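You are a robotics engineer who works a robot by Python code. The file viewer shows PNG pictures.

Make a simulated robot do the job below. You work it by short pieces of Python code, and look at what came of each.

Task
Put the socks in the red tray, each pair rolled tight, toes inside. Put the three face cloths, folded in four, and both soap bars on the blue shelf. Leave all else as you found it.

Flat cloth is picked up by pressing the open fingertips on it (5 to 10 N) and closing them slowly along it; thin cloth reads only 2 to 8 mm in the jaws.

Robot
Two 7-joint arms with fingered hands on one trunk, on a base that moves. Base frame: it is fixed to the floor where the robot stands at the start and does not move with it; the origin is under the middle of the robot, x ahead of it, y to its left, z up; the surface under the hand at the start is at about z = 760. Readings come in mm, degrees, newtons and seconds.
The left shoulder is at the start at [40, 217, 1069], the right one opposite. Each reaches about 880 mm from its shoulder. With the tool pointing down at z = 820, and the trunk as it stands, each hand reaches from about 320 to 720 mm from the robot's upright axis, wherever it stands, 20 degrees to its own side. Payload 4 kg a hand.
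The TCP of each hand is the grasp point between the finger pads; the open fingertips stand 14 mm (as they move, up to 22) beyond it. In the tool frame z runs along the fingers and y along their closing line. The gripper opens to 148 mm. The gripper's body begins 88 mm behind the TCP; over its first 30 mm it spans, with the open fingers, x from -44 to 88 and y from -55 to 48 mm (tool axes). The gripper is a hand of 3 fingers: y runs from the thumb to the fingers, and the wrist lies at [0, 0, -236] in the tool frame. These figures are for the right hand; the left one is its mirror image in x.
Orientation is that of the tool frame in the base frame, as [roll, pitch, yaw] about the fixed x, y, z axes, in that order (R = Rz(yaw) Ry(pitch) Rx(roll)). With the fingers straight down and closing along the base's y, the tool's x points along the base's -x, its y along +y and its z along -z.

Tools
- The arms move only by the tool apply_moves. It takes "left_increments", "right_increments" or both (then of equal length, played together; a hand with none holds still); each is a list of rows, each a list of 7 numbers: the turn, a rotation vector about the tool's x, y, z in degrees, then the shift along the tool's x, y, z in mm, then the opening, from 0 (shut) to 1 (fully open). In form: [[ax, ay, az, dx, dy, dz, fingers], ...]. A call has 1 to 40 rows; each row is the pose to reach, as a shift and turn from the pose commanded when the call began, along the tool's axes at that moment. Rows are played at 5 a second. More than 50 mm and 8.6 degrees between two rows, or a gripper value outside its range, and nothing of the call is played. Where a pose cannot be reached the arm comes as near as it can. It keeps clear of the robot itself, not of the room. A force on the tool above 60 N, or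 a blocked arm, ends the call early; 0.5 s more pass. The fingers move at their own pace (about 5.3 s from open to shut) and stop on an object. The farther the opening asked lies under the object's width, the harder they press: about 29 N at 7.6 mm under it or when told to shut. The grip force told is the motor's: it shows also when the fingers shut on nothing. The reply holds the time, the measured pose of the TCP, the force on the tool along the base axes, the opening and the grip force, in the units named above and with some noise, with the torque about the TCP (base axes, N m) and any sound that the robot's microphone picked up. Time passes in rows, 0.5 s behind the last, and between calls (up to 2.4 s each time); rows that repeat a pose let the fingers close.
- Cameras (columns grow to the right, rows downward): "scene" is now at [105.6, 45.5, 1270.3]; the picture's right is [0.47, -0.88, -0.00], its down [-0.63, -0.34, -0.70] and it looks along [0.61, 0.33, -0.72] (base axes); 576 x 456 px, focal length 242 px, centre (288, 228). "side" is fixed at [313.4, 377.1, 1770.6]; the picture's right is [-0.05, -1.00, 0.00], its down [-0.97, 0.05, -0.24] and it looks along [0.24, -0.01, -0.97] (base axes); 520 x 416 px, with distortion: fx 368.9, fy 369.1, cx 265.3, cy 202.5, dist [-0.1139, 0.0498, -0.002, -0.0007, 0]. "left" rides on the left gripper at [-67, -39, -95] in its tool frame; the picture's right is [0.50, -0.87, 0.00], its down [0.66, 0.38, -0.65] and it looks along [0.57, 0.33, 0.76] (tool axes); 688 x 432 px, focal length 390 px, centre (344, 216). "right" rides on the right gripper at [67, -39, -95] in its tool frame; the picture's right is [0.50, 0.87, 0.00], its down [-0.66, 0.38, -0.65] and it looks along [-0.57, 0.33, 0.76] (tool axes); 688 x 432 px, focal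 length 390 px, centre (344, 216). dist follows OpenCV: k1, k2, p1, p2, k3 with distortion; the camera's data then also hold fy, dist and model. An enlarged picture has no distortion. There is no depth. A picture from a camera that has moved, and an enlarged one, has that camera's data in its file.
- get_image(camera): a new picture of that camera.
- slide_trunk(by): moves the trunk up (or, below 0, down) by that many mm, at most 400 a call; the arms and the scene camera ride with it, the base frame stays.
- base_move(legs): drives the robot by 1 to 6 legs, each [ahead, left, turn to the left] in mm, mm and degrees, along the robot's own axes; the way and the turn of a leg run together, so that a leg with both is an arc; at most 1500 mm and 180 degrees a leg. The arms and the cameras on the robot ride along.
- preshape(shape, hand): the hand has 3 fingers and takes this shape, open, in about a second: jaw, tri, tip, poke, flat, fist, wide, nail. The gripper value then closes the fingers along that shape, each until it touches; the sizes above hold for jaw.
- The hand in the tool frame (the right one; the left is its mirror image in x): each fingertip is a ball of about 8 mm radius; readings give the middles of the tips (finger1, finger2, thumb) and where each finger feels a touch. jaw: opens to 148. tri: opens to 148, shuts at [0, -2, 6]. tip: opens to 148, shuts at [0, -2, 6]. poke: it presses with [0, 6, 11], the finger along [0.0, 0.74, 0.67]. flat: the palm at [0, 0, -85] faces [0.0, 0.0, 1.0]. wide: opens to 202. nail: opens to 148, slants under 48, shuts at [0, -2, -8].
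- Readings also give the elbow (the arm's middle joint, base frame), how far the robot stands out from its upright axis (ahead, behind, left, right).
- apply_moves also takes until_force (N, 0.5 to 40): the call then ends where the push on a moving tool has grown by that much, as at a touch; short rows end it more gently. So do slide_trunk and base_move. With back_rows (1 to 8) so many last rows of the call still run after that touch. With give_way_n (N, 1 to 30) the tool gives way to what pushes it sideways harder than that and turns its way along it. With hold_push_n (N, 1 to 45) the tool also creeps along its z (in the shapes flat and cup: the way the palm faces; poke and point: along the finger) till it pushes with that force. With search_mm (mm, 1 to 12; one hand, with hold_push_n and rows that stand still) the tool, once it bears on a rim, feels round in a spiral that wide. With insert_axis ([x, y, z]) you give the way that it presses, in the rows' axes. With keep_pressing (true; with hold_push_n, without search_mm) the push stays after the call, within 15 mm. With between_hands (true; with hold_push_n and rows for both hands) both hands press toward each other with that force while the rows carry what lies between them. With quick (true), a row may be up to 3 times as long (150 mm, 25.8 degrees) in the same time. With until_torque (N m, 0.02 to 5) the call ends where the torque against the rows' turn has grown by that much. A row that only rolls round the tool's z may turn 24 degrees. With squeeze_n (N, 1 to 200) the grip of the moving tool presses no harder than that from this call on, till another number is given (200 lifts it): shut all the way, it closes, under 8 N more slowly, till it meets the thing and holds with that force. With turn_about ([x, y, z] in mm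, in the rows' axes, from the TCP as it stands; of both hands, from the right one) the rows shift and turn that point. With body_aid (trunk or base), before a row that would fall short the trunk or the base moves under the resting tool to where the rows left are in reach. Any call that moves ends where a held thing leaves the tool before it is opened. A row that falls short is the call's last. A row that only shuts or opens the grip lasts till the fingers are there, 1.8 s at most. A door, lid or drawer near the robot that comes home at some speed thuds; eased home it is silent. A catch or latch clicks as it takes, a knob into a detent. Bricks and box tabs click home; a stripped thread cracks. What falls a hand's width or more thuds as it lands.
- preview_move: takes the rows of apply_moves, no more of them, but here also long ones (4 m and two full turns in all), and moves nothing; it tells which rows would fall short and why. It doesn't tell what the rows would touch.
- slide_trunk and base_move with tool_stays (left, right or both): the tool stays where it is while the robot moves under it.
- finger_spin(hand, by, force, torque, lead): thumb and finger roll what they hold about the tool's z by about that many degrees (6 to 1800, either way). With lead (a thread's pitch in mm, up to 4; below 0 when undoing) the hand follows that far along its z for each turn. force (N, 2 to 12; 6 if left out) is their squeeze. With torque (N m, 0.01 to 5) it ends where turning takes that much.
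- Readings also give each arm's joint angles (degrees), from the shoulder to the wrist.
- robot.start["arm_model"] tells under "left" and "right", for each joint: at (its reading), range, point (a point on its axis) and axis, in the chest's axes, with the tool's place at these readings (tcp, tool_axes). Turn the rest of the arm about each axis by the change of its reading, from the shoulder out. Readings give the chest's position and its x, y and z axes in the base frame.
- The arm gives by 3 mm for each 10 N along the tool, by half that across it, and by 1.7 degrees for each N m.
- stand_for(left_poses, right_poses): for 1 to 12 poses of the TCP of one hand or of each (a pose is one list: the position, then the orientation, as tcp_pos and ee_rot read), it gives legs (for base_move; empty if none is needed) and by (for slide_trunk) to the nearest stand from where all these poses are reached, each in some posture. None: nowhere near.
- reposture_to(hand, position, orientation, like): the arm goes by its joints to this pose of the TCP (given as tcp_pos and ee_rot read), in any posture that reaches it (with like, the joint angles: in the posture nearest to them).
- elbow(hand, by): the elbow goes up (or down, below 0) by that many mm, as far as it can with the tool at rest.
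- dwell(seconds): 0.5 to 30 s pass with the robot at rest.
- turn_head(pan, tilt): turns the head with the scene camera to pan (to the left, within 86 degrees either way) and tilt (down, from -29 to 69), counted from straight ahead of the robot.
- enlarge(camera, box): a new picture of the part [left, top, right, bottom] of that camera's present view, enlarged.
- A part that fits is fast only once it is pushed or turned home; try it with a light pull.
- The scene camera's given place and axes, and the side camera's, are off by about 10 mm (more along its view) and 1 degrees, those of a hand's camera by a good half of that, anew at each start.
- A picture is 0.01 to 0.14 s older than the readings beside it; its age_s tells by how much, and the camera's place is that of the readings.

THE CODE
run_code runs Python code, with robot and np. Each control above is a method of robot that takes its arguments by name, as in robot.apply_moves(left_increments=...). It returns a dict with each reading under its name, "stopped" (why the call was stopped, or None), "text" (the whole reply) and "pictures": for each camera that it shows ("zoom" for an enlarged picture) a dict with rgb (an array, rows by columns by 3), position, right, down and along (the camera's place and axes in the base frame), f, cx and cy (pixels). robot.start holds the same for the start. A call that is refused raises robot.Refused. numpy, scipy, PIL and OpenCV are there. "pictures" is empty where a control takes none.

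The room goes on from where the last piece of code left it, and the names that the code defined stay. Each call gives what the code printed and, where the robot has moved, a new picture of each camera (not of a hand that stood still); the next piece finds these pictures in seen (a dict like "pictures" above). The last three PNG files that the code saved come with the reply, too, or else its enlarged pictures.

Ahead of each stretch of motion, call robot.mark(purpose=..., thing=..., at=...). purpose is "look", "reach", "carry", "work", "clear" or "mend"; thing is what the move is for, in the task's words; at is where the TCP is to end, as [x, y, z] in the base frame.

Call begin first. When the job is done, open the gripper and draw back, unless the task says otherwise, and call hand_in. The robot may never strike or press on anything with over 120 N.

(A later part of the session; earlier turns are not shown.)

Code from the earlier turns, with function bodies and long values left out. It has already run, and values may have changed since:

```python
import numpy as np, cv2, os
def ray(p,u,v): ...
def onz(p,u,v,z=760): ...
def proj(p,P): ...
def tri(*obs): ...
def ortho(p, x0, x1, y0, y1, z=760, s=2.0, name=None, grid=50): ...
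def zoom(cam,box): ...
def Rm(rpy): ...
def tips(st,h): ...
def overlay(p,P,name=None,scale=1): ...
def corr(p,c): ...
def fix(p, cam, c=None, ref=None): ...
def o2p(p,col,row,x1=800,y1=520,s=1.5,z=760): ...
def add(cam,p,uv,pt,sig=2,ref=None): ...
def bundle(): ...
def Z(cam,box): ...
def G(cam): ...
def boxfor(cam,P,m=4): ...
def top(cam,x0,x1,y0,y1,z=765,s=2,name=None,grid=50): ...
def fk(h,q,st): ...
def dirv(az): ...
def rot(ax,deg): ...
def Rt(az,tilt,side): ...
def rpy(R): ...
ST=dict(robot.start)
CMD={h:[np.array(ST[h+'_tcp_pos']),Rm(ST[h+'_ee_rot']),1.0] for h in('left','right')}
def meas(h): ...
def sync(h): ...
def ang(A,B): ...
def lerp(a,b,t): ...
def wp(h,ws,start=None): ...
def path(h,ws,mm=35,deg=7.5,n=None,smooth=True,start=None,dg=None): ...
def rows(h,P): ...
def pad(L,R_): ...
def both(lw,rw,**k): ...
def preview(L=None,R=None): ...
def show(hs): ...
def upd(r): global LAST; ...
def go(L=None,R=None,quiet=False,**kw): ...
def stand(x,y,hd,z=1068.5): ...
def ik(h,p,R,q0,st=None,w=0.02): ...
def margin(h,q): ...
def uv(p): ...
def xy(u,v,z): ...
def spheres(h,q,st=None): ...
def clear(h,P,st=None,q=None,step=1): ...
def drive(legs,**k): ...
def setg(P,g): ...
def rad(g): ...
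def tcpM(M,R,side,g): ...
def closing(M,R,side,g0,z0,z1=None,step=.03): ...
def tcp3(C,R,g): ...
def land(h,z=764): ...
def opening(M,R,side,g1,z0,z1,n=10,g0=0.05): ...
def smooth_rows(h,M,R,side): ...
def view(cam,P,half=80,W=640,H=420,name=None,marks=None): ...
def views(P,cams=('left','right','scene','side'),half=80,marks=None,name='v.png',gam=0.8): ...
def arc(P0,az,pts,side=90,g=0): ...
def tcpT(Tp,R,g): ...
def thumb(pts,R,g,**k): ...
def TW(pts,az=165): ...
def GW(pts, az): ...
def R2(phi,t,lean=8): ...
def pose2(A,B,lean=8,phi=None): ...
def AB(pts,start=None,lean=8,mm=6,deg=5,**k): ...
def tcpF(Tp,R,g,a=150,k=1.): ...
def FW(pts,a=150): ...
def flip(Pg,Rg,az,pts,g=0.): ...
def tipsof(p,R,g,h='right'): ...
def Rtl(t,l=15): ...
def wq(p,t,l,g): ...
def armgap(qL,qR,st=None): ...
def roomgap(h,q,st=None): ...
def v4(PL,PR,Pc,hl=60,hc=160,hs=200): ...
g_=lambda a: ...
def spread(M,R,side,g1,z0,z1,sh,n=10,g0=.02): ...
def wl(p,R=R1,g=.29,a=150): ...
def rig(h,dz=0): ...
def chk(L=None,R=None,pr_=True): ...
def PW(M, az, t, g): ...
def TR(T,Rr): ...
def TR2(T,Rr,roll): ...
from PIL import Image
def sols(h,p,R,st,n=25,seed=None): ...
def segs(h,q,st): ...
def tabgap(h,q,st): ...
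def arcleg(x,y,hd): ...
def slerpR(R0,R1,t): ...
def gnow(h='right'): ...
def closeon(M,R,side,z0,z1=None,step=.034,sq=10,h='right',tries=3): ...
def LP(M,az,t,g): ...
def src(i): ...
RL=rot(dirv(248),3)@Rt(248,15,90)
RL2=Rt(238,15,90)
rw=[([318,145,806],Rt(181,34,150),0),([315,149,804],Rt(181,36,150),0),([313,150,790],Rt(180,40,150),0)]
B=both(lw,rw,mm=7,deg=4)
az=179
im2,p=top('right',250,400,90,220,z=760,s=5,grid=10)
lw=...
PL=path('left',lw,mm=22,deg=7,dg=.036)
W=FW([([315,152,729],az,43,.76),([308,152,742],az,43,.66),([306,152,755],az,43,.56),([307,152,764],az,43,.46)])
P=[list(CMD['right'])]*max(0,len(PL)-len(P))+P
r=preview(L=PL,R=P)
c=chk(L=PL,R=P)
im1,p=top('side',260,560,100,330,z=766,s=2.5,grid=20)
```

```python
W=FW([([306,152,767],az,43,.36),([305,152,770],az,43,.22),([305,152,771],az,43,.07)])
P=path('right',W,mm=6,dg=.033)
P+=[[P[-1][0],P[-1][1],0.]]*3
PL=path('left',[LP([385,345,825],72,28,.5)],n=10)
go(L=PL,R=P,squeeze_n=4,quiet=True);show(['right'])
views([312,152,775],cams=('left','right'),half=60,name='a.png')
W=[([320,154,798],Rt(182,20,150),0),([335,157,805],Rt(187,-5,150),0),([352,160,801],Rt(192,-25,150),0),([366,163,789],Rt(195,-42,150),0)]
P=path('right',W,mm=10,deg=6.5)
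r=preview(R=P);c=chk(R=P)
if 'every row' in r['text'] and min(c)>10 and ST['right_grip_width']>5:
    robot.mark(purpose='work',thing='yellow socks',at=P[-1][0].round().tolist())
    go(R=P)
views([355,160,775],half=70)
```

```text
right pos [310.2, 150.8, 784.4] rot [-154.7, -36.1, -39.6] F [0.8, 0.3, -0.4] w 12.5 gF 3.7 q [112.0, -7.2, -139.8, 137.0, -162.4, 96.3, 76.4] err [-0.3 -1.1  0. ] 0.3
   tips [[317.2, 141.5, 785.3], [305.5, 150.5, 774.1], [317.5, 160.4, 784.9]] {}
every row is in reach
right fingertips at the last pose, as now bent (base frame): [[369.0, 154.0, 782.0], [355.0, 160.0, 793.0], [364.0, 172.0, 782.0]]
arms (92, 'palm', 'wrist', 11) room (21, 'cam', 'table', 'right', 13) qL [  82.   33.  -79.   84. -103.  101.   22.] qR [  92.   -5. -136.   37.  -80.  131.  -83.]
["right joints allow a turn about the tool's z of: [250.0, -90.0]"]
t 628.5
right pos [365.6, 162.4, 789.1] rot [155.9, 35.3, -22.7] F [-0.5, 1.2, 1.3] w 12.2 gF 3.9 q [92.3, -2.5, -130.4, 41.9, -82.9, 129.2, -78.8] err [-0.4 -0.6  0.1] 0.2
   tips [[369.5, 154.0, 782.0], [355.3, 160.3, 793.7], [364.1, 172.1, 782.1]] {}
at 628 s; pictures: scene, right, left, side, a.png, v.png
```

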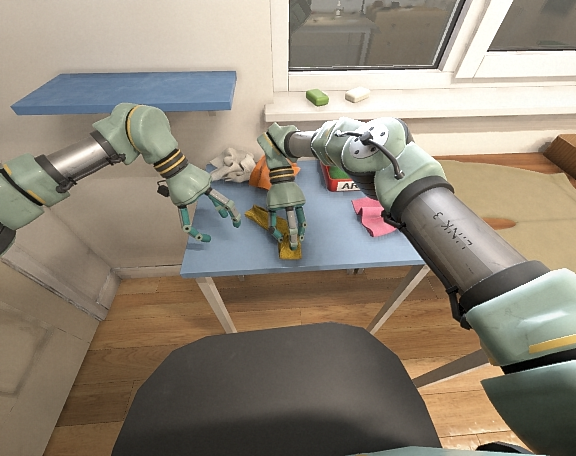

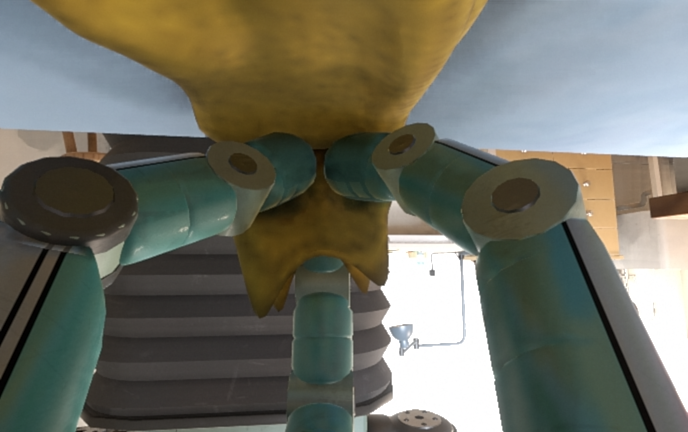

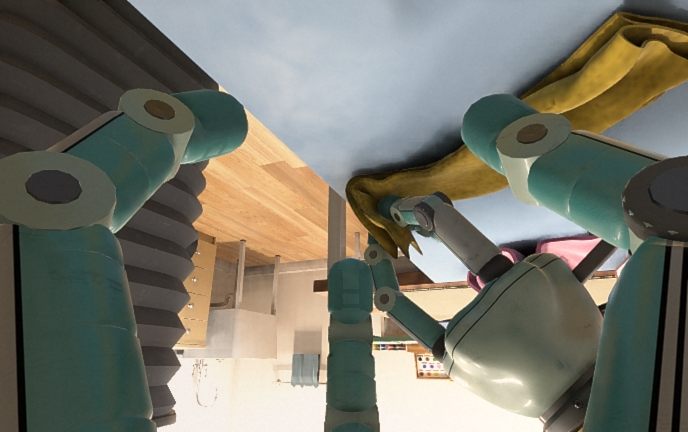

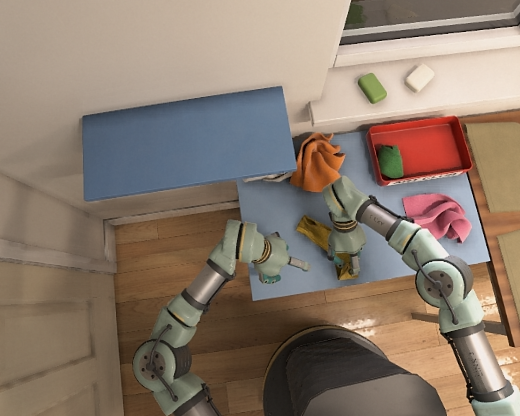

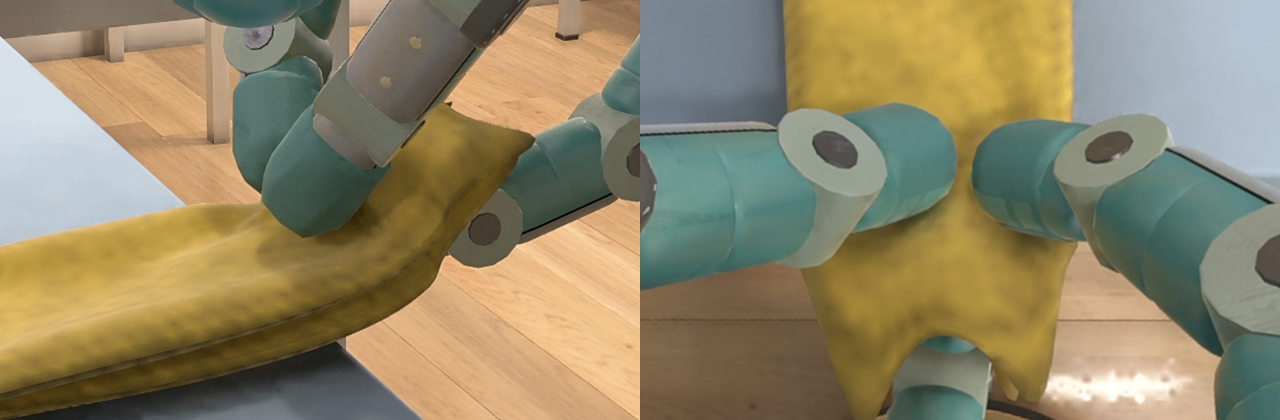

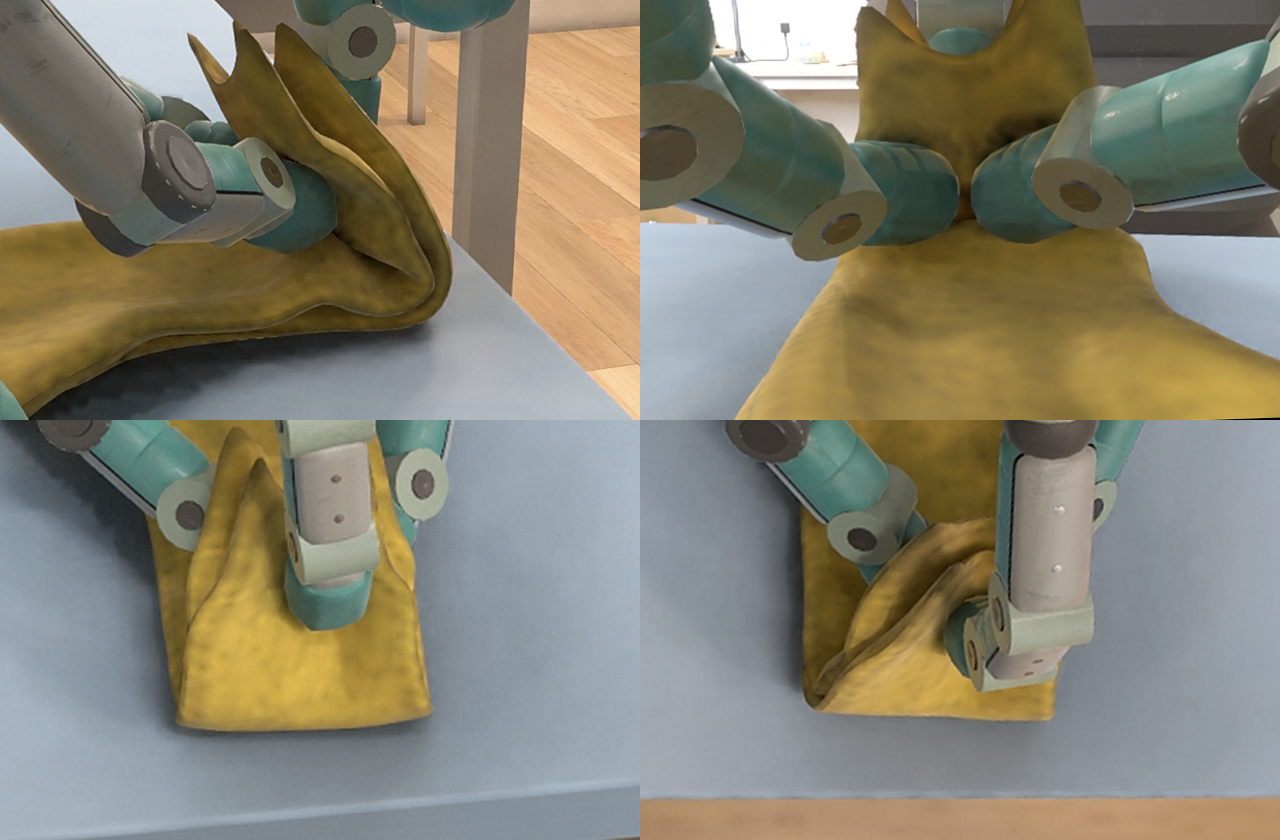

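```python
W=FW([([359,161.5,797],195,-36,.15),([361,162,798],194,-26,.24),([361,162,794],192,-16,.32),([359,161.5,786],190,-3,.36),([356,161,778],188,12,.36),([353,160.5,773.5],186,27,.32)])
P=path('right',W,mm=5,deg=5.5,dg=.036)
r=preview(R=P)
if 'every row' in r['text']:
    go(R=P)
views([360,162,772],half=70)
Image.fromarray(g_(top('right',315,425,110,215,z=775,s=6,grid=10)[0])).save('t.png')
```

```text
every row is in reach
right fingertips at the last pose, as now bent (base frame): [[385.0, 154.0, 792.0], [370.0, 162.0, 785.0], [384.0, 172.0, 792.0]]
["right joints allow a turn about the tool's z of: [170.0, -230.0]"]
t 632.4
right pos [376.6, 161.1, 793.8] rot [-165.6, -23.2, -27.0] F [1.1, -0.8, 0.9] w 47.3 gF 0.0 q [106.0, 16.9, -122.7, 120.9, -142.2, 79.8, 33.1] err [-1.8 -2.1  0.6] 0.1
   tips [[395.2, 134.6, 795.5], [352.5, 158.3, 775.7], [390.8, 190.1, 795.8]] {}
at 633 s; pictures: scene, right, side, v.png, t.png
```

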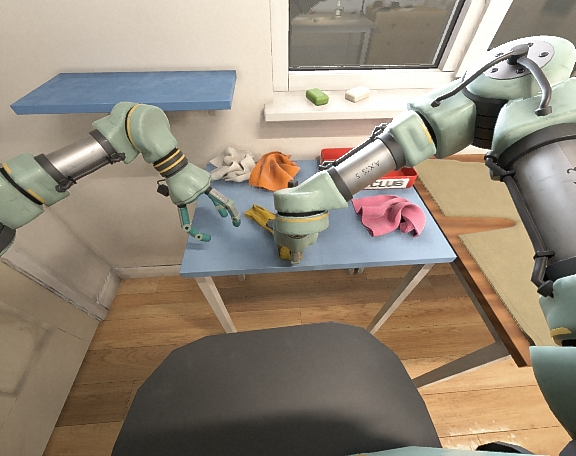

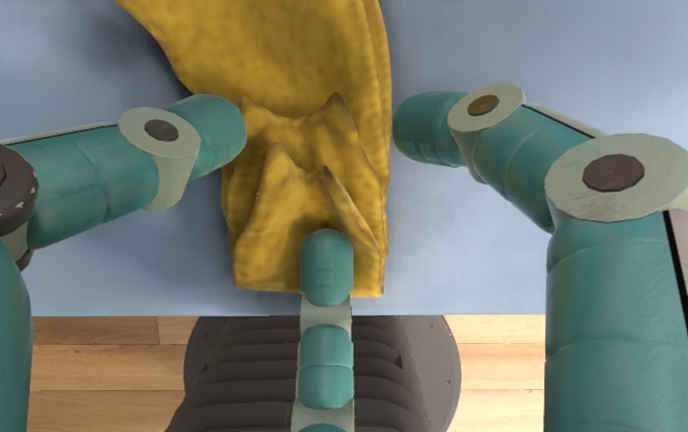

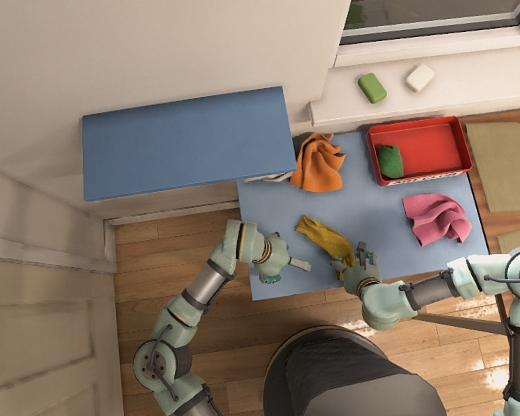

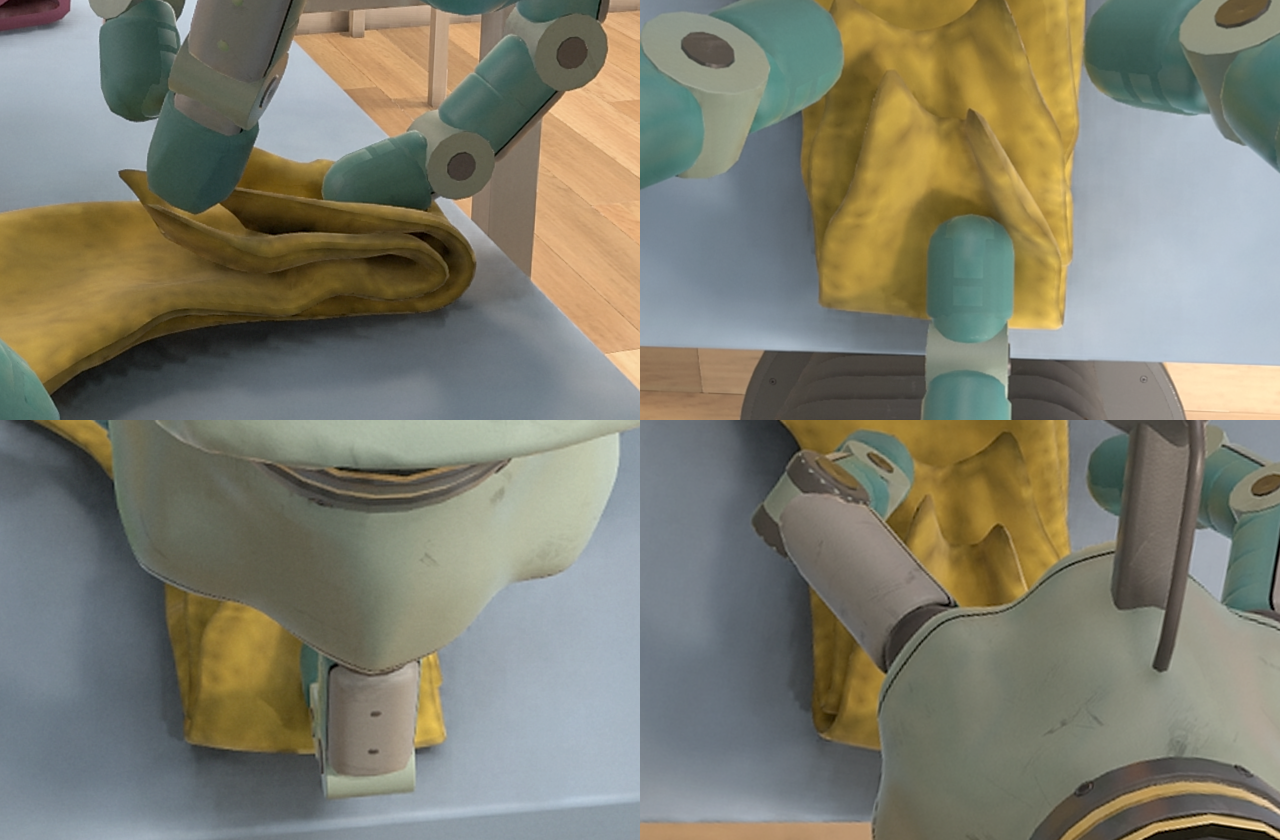

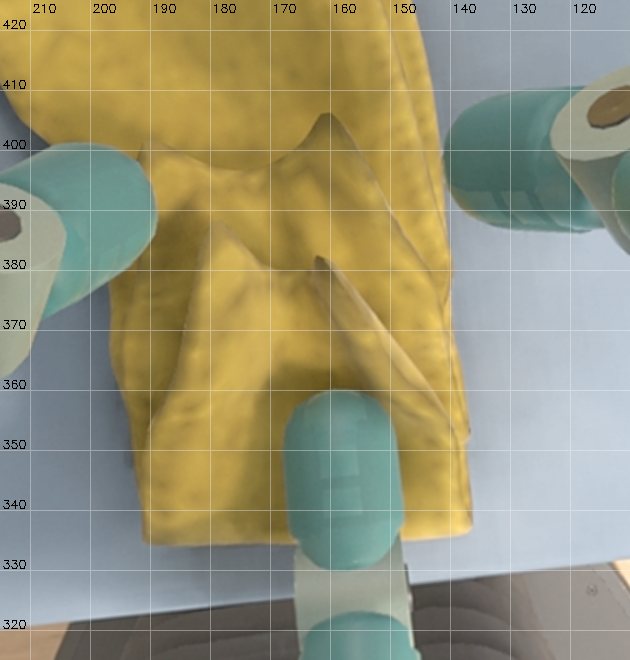

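```python
P=path('right',FW([([353,160.5,772.3],184,27,.26)]),mm=4,deg=5,dg=.036)
P+=path('right',FW([([318,154,772.3],177,26,.24)]),mm=6,deg=3,start=P[-1])
r=preview(R=P)
if 'every row' in r['text']:
    robot.mark(purpose='work',thing='yellow socks',at=P[-1][0].round().tolist())
    go(R=P)
views([325,157,772],cams=('left','right'),half=70)
Image.fromarray(g_(top('right',280,390,105,210,z=775,s=6,grid=10)[0])).save('t.png')
```

```text
every row is in reach
right fingertips at the last pose, as now bent (base frame): [[353.0, 124.0, 790.0], [313.0, 153.0, 771.0], [356.0, 179.0, 791.0]]
["right joints allow a turn about the tool's z of: [150.0, -240.0]"]
t 635.5
right pos [337.6, 151.6, 788.8] rot [-166.3, -22.5, -35.7] F [1.3, -0.1, -0.9] w 36.0 gF 0.0 q [105.1, 14.1, -121.7, 126.1, -143.7, 88.8, 44.0] err [-0.9 -1.3 -0.2] 0.2
   tips [[350.0, 129.4, 789.1], [316.3, 152.4, 772.9], [352.3, 172.8, 789.2]] {}
at 635 s; pictures: scene, right, side, v.png, t.png
```

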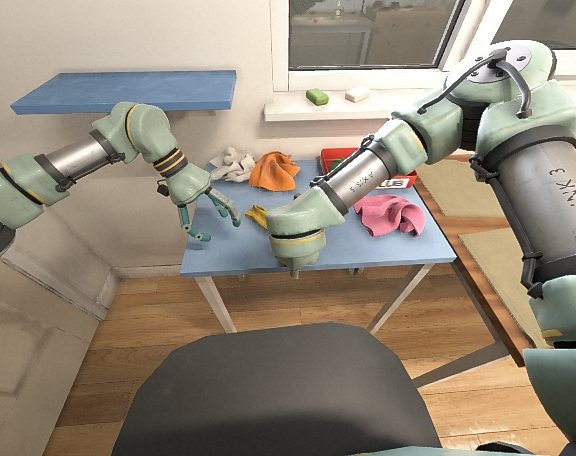

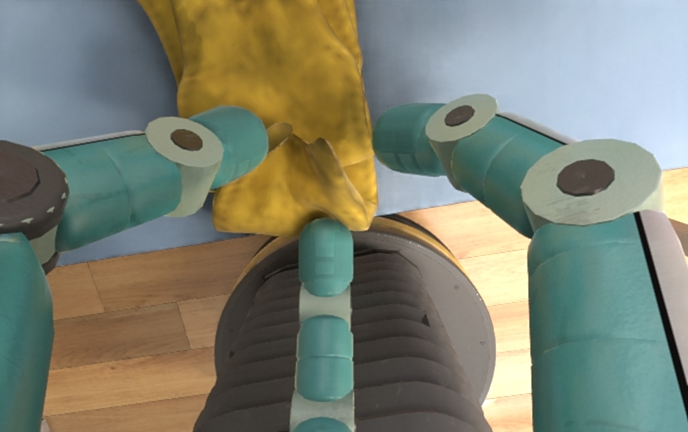

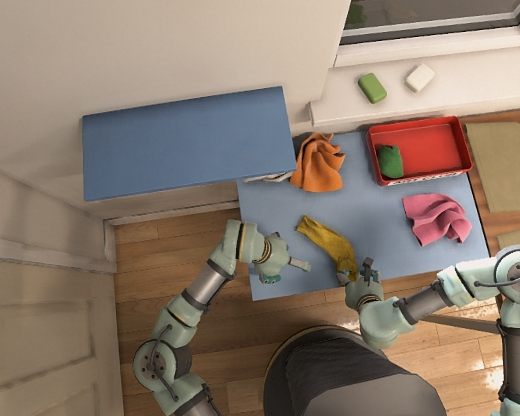

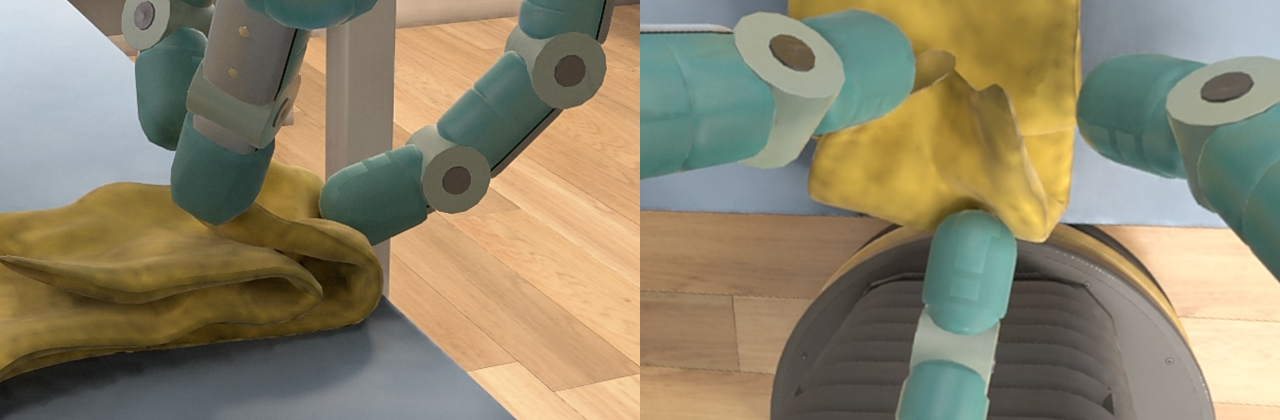

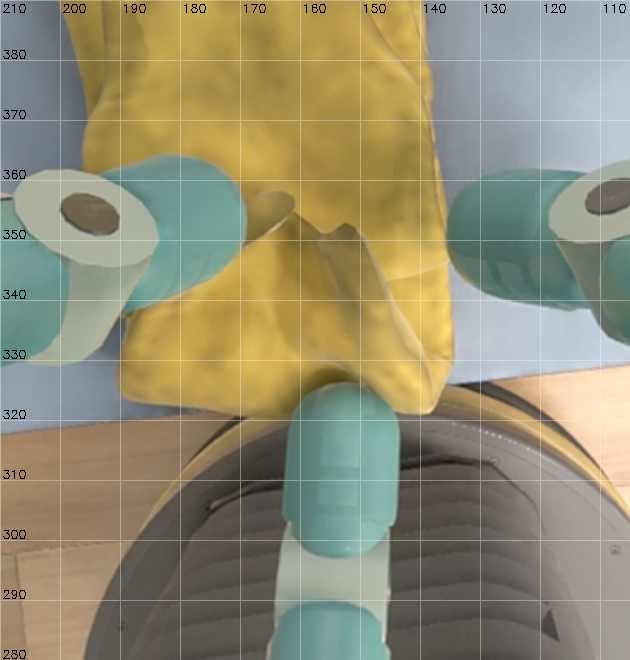

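```python
W=FW([([318,154,783],178,22,.24),([329,156,784],179,22,.24),([336,157,774.5],180,28,.24),([340,158,772.8],181,29,.24),([368,163,772.8],183,29,.24)])
P=path('right',W,mm=5,deg=4,smooth=False)
r=preview(R=P)
if 'every row' in r['text']:
    robot.mark(purpose='mend',thing='yellow socks, outer flap',at=P[-1][0].round().tolist())
    go(R=P)
views([360,162,772],cams=('left','right'),half=70)
Image.fromarray(g_(top('right',315,425,110,215,z=775,s=6,grid=10)[0])).save('t.png')
```

```text
every row is in reach
right fingertips at the last pose, as now bent (base frame): [[402.0, 142.0, 791.0], [368.0, 162.0, 773.0], [399.0, 185.0, 792.0]]
["right joints allow a turn about the tool's z of: [160.0, -230.0]"]
t 638.4
right pos [387.0, 162.6, 790.3] rot [-164.8, -24.7, -30.3] F [0.0, 0.0, -0.1] w 36.2 gF 0.2 q [105.3, 15.5, -123.2, 119.0, -143.9, 81.6, 35.3] err [-0.6 -1.4 -0.2] 0.3
   tips [[401.6, 141.8, 791.3], [367.0, 161.3, 772.3], [399.4, 185.2, 791.3]] {}
at 638 s; pictures: scene, right, side, v.png, t.png
```

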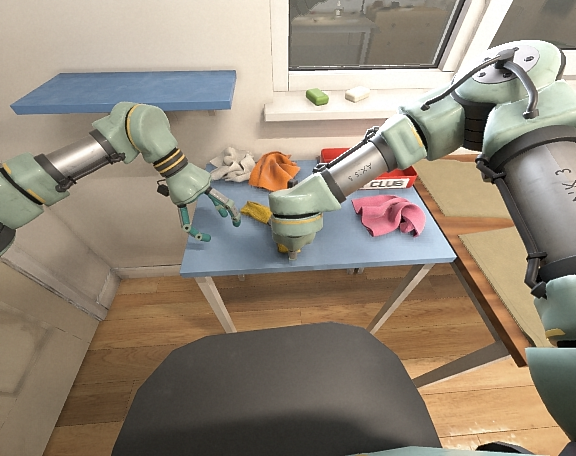

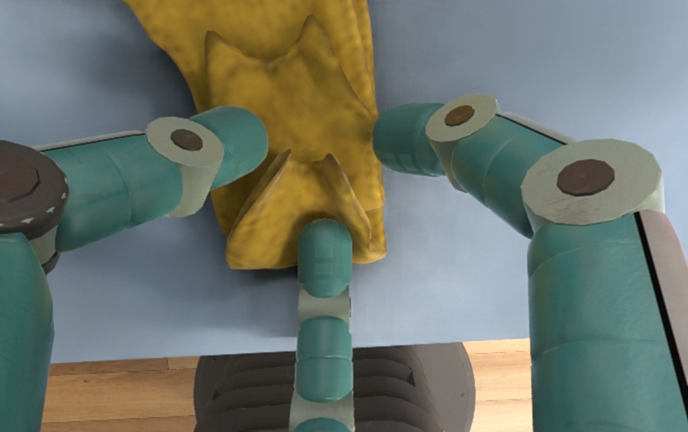

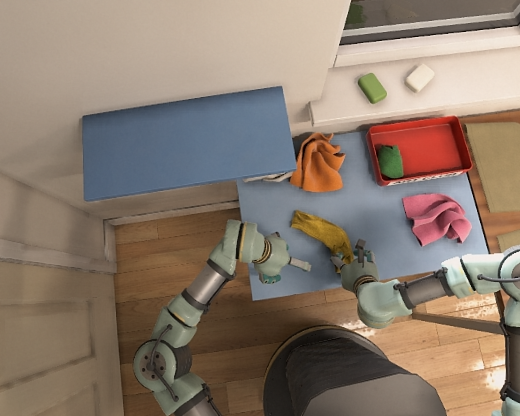

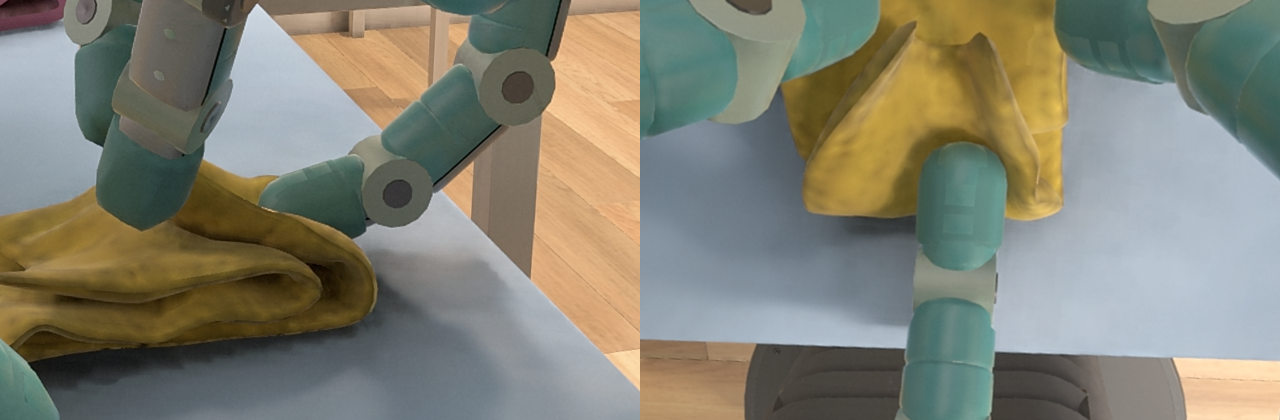

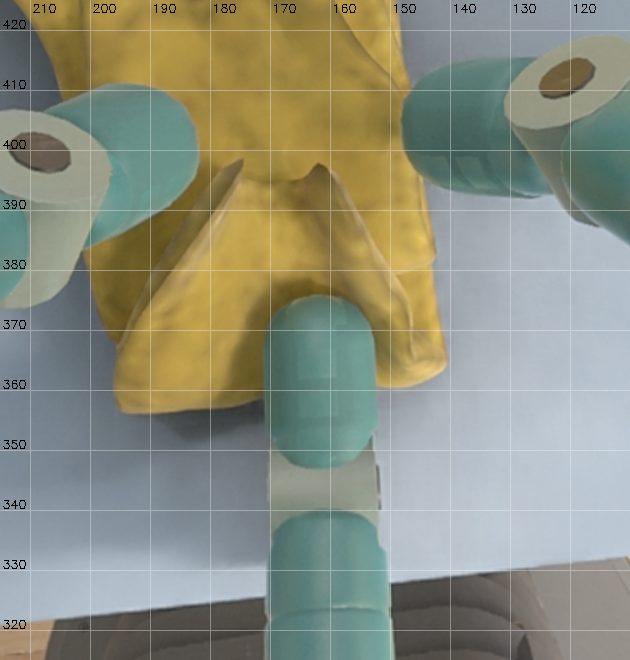

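```python
W=FW([([370,163.5,780],183,29,.24),([383,167.5,781],183,29,.24),([383,167.5,775],183,29,.24)])
P=path('right',W,mm=5,deg=4,smooth=False)
robot.mark(purpose='work',thing='yellow socks',at=P[-1][0].round().tolist())
go(R=P,quiet=True);print(ST['right_force'])
P=path('right',FW([([383,167.5,766],183,29,.24)]),mm=1.5)
go(R=P,until_force=3)
print(tipsof(*CMD['right']).round(1))
views([380,165,772],cams=('left','right'),half=70)
im1,p=top('side',300,560,100,350,z=766,s=2.5,grid=20);Image.fromarray(g_(im1)).save('a.png')
```

```text
[0.1, -0.3, 0.8]
["right joints allow a turn about the tool's z of: [170.0, -230.0]", "stopped in row 6 (right hand): the force on the tool changed by as much as was asked; the commanded pose now lies on the row's line, as far along as the tool got"]
STOPPED stopped in row 6 (right hand): the force on the tool changed by as much as was asked; the commanded pose now lies on the row's line, as far along as the tool got off: []
t 641.7
right pos [402.0, 167.5, 789.8] rot [-164.7, -24.7, -30.3] F [0.3, -0.7, 4.0] w 35.4 gF 0.0 q [104.7, 15.4, -122.7, 115.5, -142.4, 80.1, 32.7] err [-0.2 -0.1  1. ] 0.0
   tips [[416.6, 146.7, 790.8], [383.6, 167.2, 773.4], [414.4, 190.1, 790.9]] {}
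[[417.5 146.1 789.7]
 [382.5 166.5 771.1]
 [415.2 190.7 789.7]]
at 642 s; pictures: scene, right, side, v.png, a.png
```

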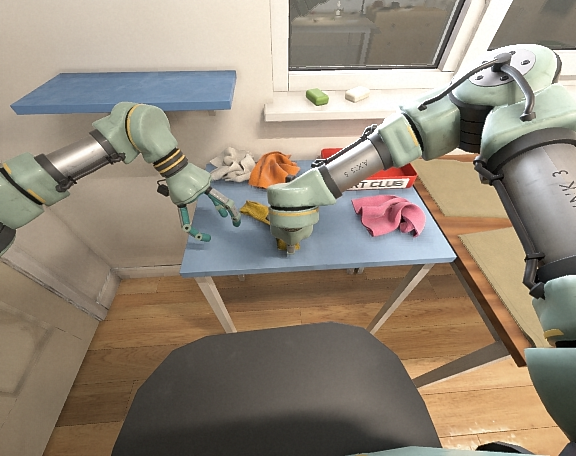

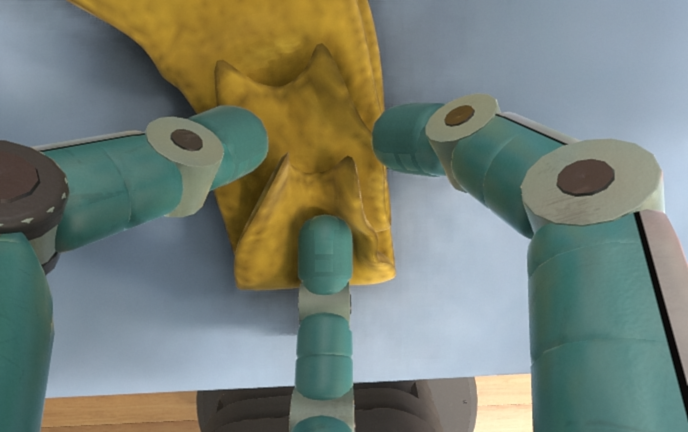

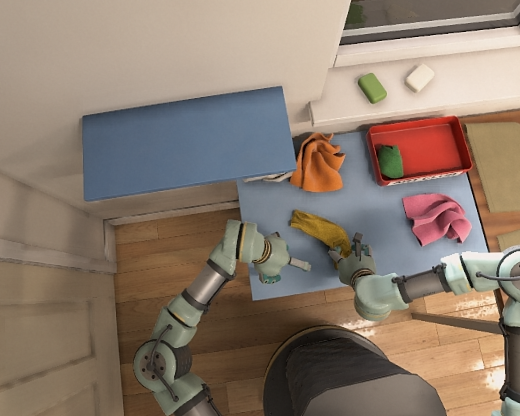

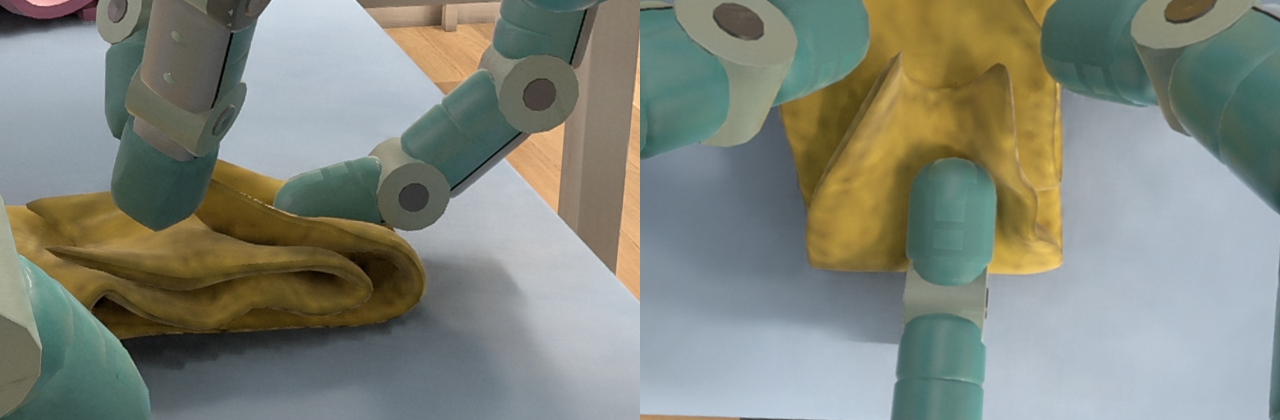

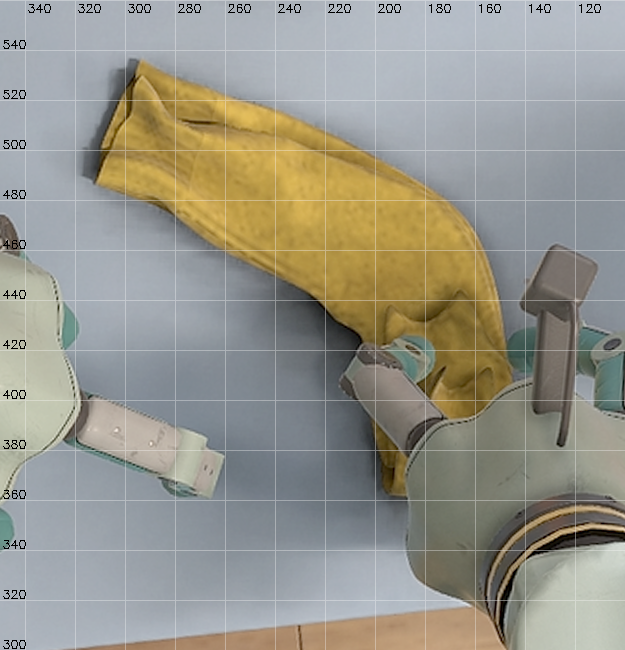

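```python
P=path('right',FW([([382.5,166.5,770.8],183,29,.24),([320,156,770.8],177,26,.24)]),mm=6.5,deg=3)
r=preview(R=P)
if 'every row' in r['text']:
    go(R=P)
views([325,157,772],cams=('left','right'),half=70)
a=g_(top('right',280,390,105,210,z=775,s=6,grid=10)[0]);b=g_(top('side',280,500,100,310,z=766,s=3,grid=20)[0])
Image.fromarray(np.hstack([a,b])).save('t.png')
```

```text
every row is in reach
right fingertips at the last pose, as now bent (base frame): [[353.0, 132.0, 787.0], [322.0, 156.0, 771.0], [355.0, 176.0, 788.0]]
["right joints allow a turn about the tool's z of: [150.0, -240.0]"]
t 644.2
right pos [341.3, 155.0, 789.3] rot [-165.7, -22.5, -35.9] F [2.0, 0.0, 5.1] w 36.2 gF 0.1 q [104.6, 14.3, -121.2, 125.4, -144.1, 88.8, 43.5] err [0.8 0.1 1.8] 0.6
   tips [[353.7, 132.8, 789.5], [321.1, 155.2, 772.0], [356.0, 176.2, 790.0]] {}
at 644 s; pictures: scene, right, side, v.png, t.png
```

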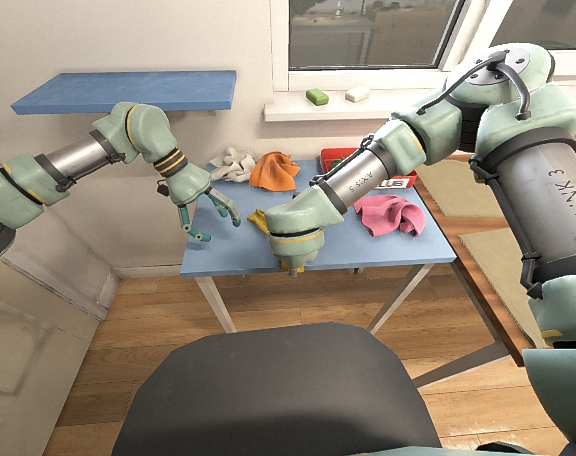

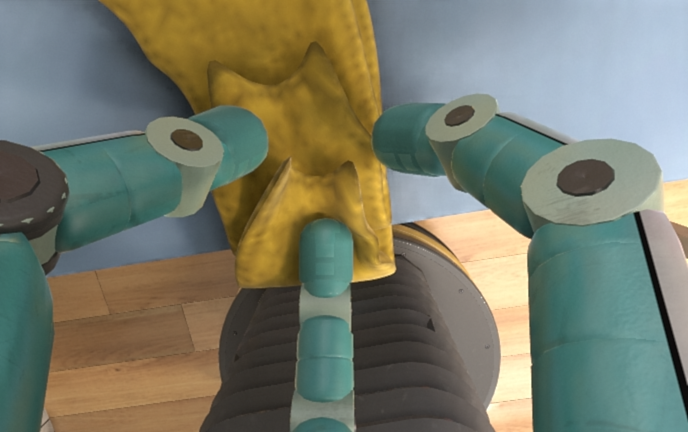

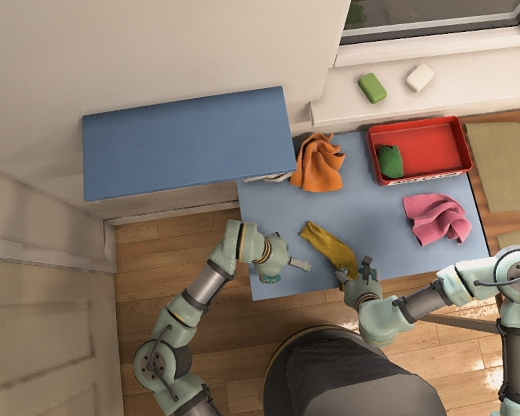

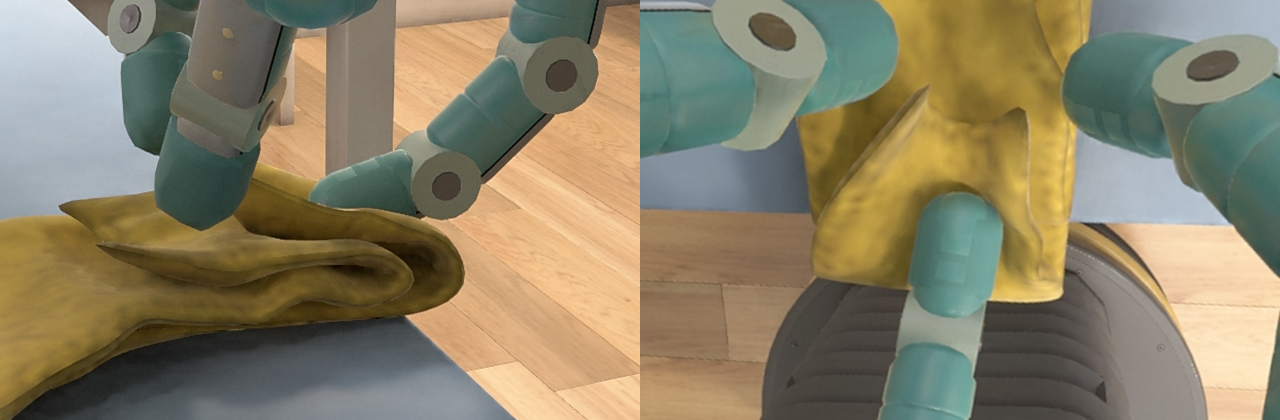

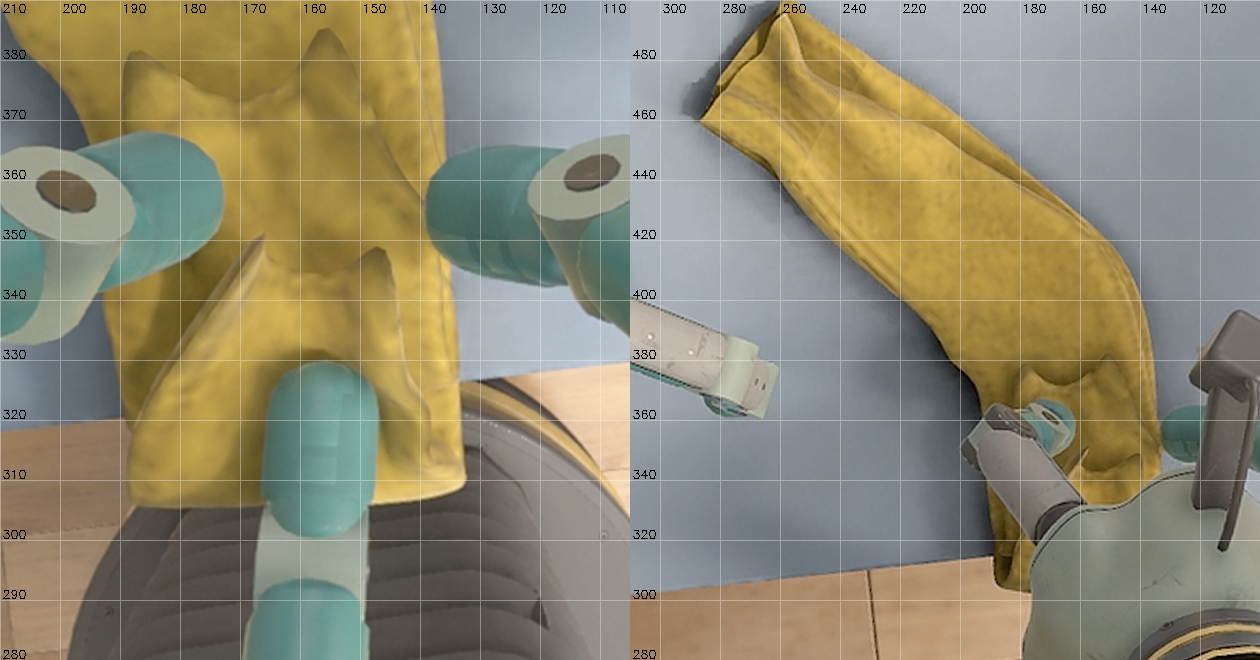

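```python
W=[TR([346,169,793],[321,155,773]),TR([336,164,789],[316,154,783]),TR([334,162,786],[303,152,789]),TR([334,162,786],[288,150,784]),TR([334,162,786],[285,150,765]),TR([336,163,786],[292,151,751])]
P=path('right',W,mm=5,deg=5,dg=.033,smooth=False)
print(len(P))
for w in P[::2]: print(round(w[2],2),tipsof(*w).round().tolist())
r=preview(R=P)
```

```text
az 172 t 41 g 0.16 | az 175 t 17 g 0.07 | az 168 t -6 g 0.15 | az 165 t 3 g 0.26 | az 161 t 26 g 0.32 | az 156 t 45 g 0.34 | 26
0.22 [[350.0, 133.0, 789.0], [320.0, 156.0, 771.0], [353.0, 174.0, 789.0]]
0.17 [[342.0, 134.0, 793.0], [321.0, 155.0, 773.0], [347.0, 170.0, 792.0]]
0.13 [[339.0, 137.0, 791.0], [319.0, 155.0, 777.0], [343.0, 167.0, 791.0]]
0.1 [[336.0, 139.0, 790.0], [317.0, 154.0, 781.0], [339.0, 165.0, 790.0]]
0.08 [[333.0, 140.0, 789.0], [314.0, 154.0, 783.0], [336.0, 164.0, 789.0]]
0.11 [[331.0, 135.0, 788.0], [309.0, 153.0, 785.0], [335.0, 163.0, 788.0]]
0.14 [[328.0, 131.0, 786.0], [304.0, 152.0, 788.0], [334.0, 162.0, 786.0]]
0.19 [[325.0, 124.0, 786.0], [297.0, 151.0, 787.0], [334.0, 162.0, 786.0]]
0.26 [[322.0, 117.0, 786.0], [289.0, 150.0, 784.0], [334.0, 162.0, 786.0]]
0.28 [[320.0, 114.0, 786.0], [286.0, 150.0, 777.0], [334.0, 162.0, 786.0]]
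0.31 [[318.0, 112.0, 786.0], [285.0, 150.0, 769.0], [334.0, 162.0, 786.0]]
0.32 [[316.0, 110.0, 786.0], [286.0, 150.0, 762.0], [335.0, 162.0, 786.0]]
0.33 [[314.0, 110.0, 786.0], [290.0, 151.0, 754.0], [336.0, 163.0, 786.0]]
every row is in reach
right fingertips at the last pose, as now bent (base frame): [[313.0, 118.0, 783.0], [297.0, 149.0, 756.0], [330.0, 158.0, 783.0]]
at 644 s; pictures: scene, side
```

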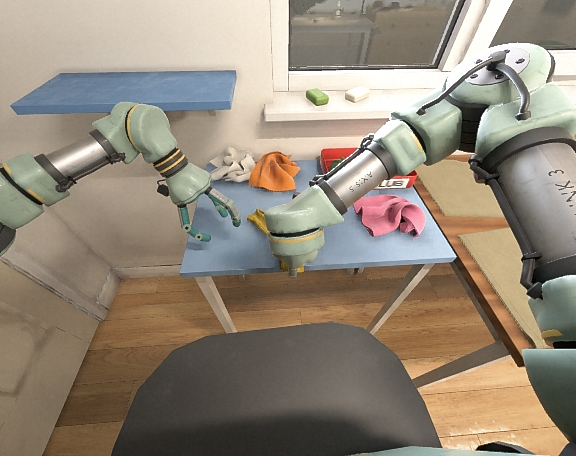

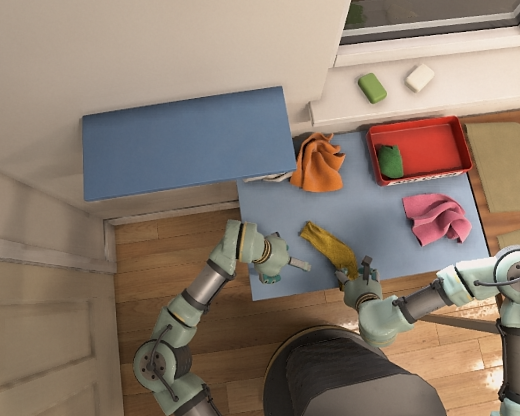

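```python
W=[TR([346,169,793],[321,155,773]),TR([338,165,786],[316,153,780]),TR([335,162,777],[311,152,787]),TR([335,162,776],[300,151,788]),TR([335,162,776],[288,150,784]),TR([335,162,776],[285,150,765]),TR([335,162,777],[292,151,751])]
P=path('right',W,mm=5,deg=5.5,dg=.033,smooth=False)
print(len(P),min(w[2] for w in P))
r=preview(R=P)
if 'every row' in r['text']:
    robot.mark(purpose='reach',thing='yellow socks, first crease',at=P[-1][0].round().tolist())
    go(R=P)
views([320,157,772],cams=('left','right'),half=65)
```

```text
az 172 t 41 g 0.16 | az 178 t 16 g 0.09 | az 170 t -24 g 0.11 | az 166 t -21 g 0.19 | az 164 t -11 g 0.28 | az 163 t 14 g 0.30 | az 159 t 36 g 0.29 | 29 0.09329241366585656
every row is in reach
right fingertips at the last pose, as now bent (base frame): [[316.0, 118.0, 775.0], [295.0, 150.0, 753.0], [331.0, 159.0, 776.0]]
["right joints allow a turn about the tool's z of: [120.0, -270.0]"]
t 650.6
right pos [311.7, 143.6, 773.0] rot [-159.9, -30.2, -56.6] F [0.8, 0.1, -0.8] w 44.7 gF 0.0 q [104.5, 0.6, -127.6, 127.1, -148.1, 102.6, 69.1] err [ 0.5  0.  -0.2] 0.3
   tips [[317.2, 113.6, 776.4], [292.0, 151.8, 750.1], [335.5, 162.0, 776.8]] {}
at 651 s; pictures: scene, right, side, v.png
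```

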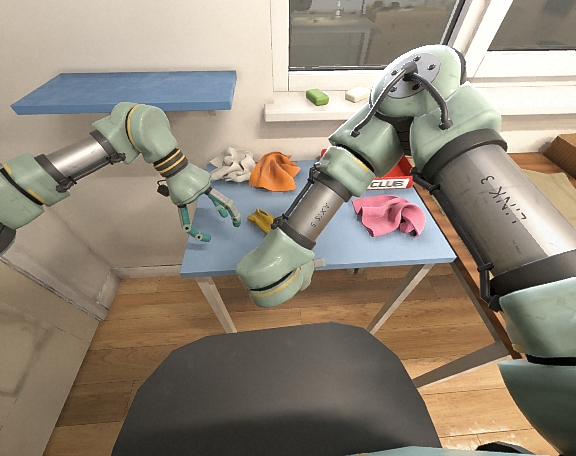

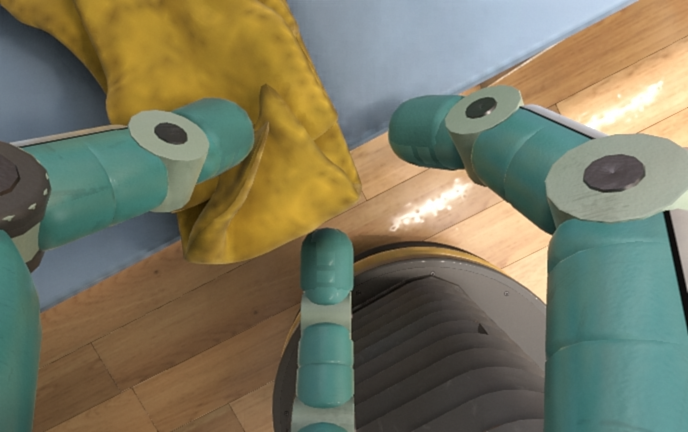

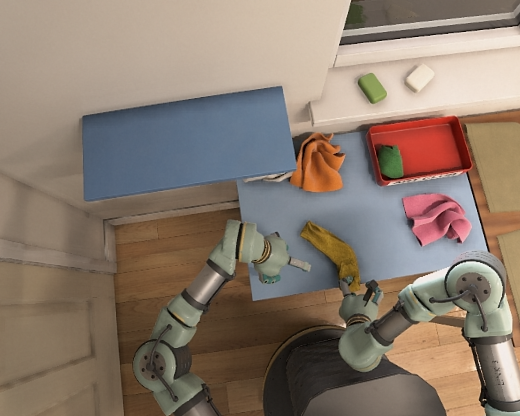

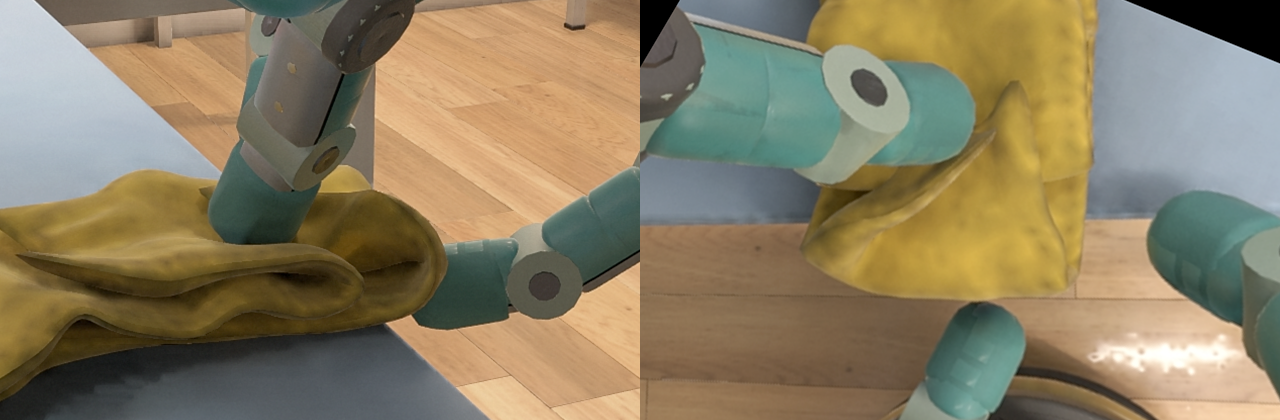

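```python
W=[TR([337,163,778],[303,153,752]),TR([338,164,781],[308.5,155,758]),TR([338,165,785],[311,156,767]),TR([338,167,787],[317,157.5,772.5])]
W+=FW([([320,158,773.5],174,40,.08)])
P=path('right',W,mm=4,deg=4,dg=.03,smooth=False)
P+=[[P[-1][0],P[-1][1],0.]]*3
print(len(P))
r=preview(R=P)
if 'every row' in r['text']:
    go(R=P,squeeze_n=4)
views([325,157,778],cams=('left','right'),half=60)
```

```text
az 158 t 43 g 0.23 | az 158 t 44 g 0.19 | az 162 t 38 g 0.15 | az 168 t 38 g 0.10 | 12
every row is in reach
right fingertips at the last pose, as now bent (base frame): [[339.0, 130.0, 792.0], [308.0, 159.0, 763.0], [345.0, 182.0, 792.0]]
['left_mean force: [-0.45, 0.02, 0.69]', 'right_mean force: [0.35, 0.32, -0.84]', "right joints allow a turn about the tool's z of: [120.0, -260.0]"]
t 654.1
right pos [326.5, 157.9, 786.4] rot [-157.1, -34.1, -43.1] F [0.4, 0.2, -0.7] w 17.7 gF 3.5 q [108.1, -0.5, -132.0, 131.1, -157.2, 99.0, 64.8] err [-0.3  0.6 -0.6] 0.3
   tips [[333.5, 145.6, 787.7], [320.5, 159.5, 774.7], [337.3, 170.1, 788.0]] {}
at 654 s; pictures: scene, right, side, v.png
```

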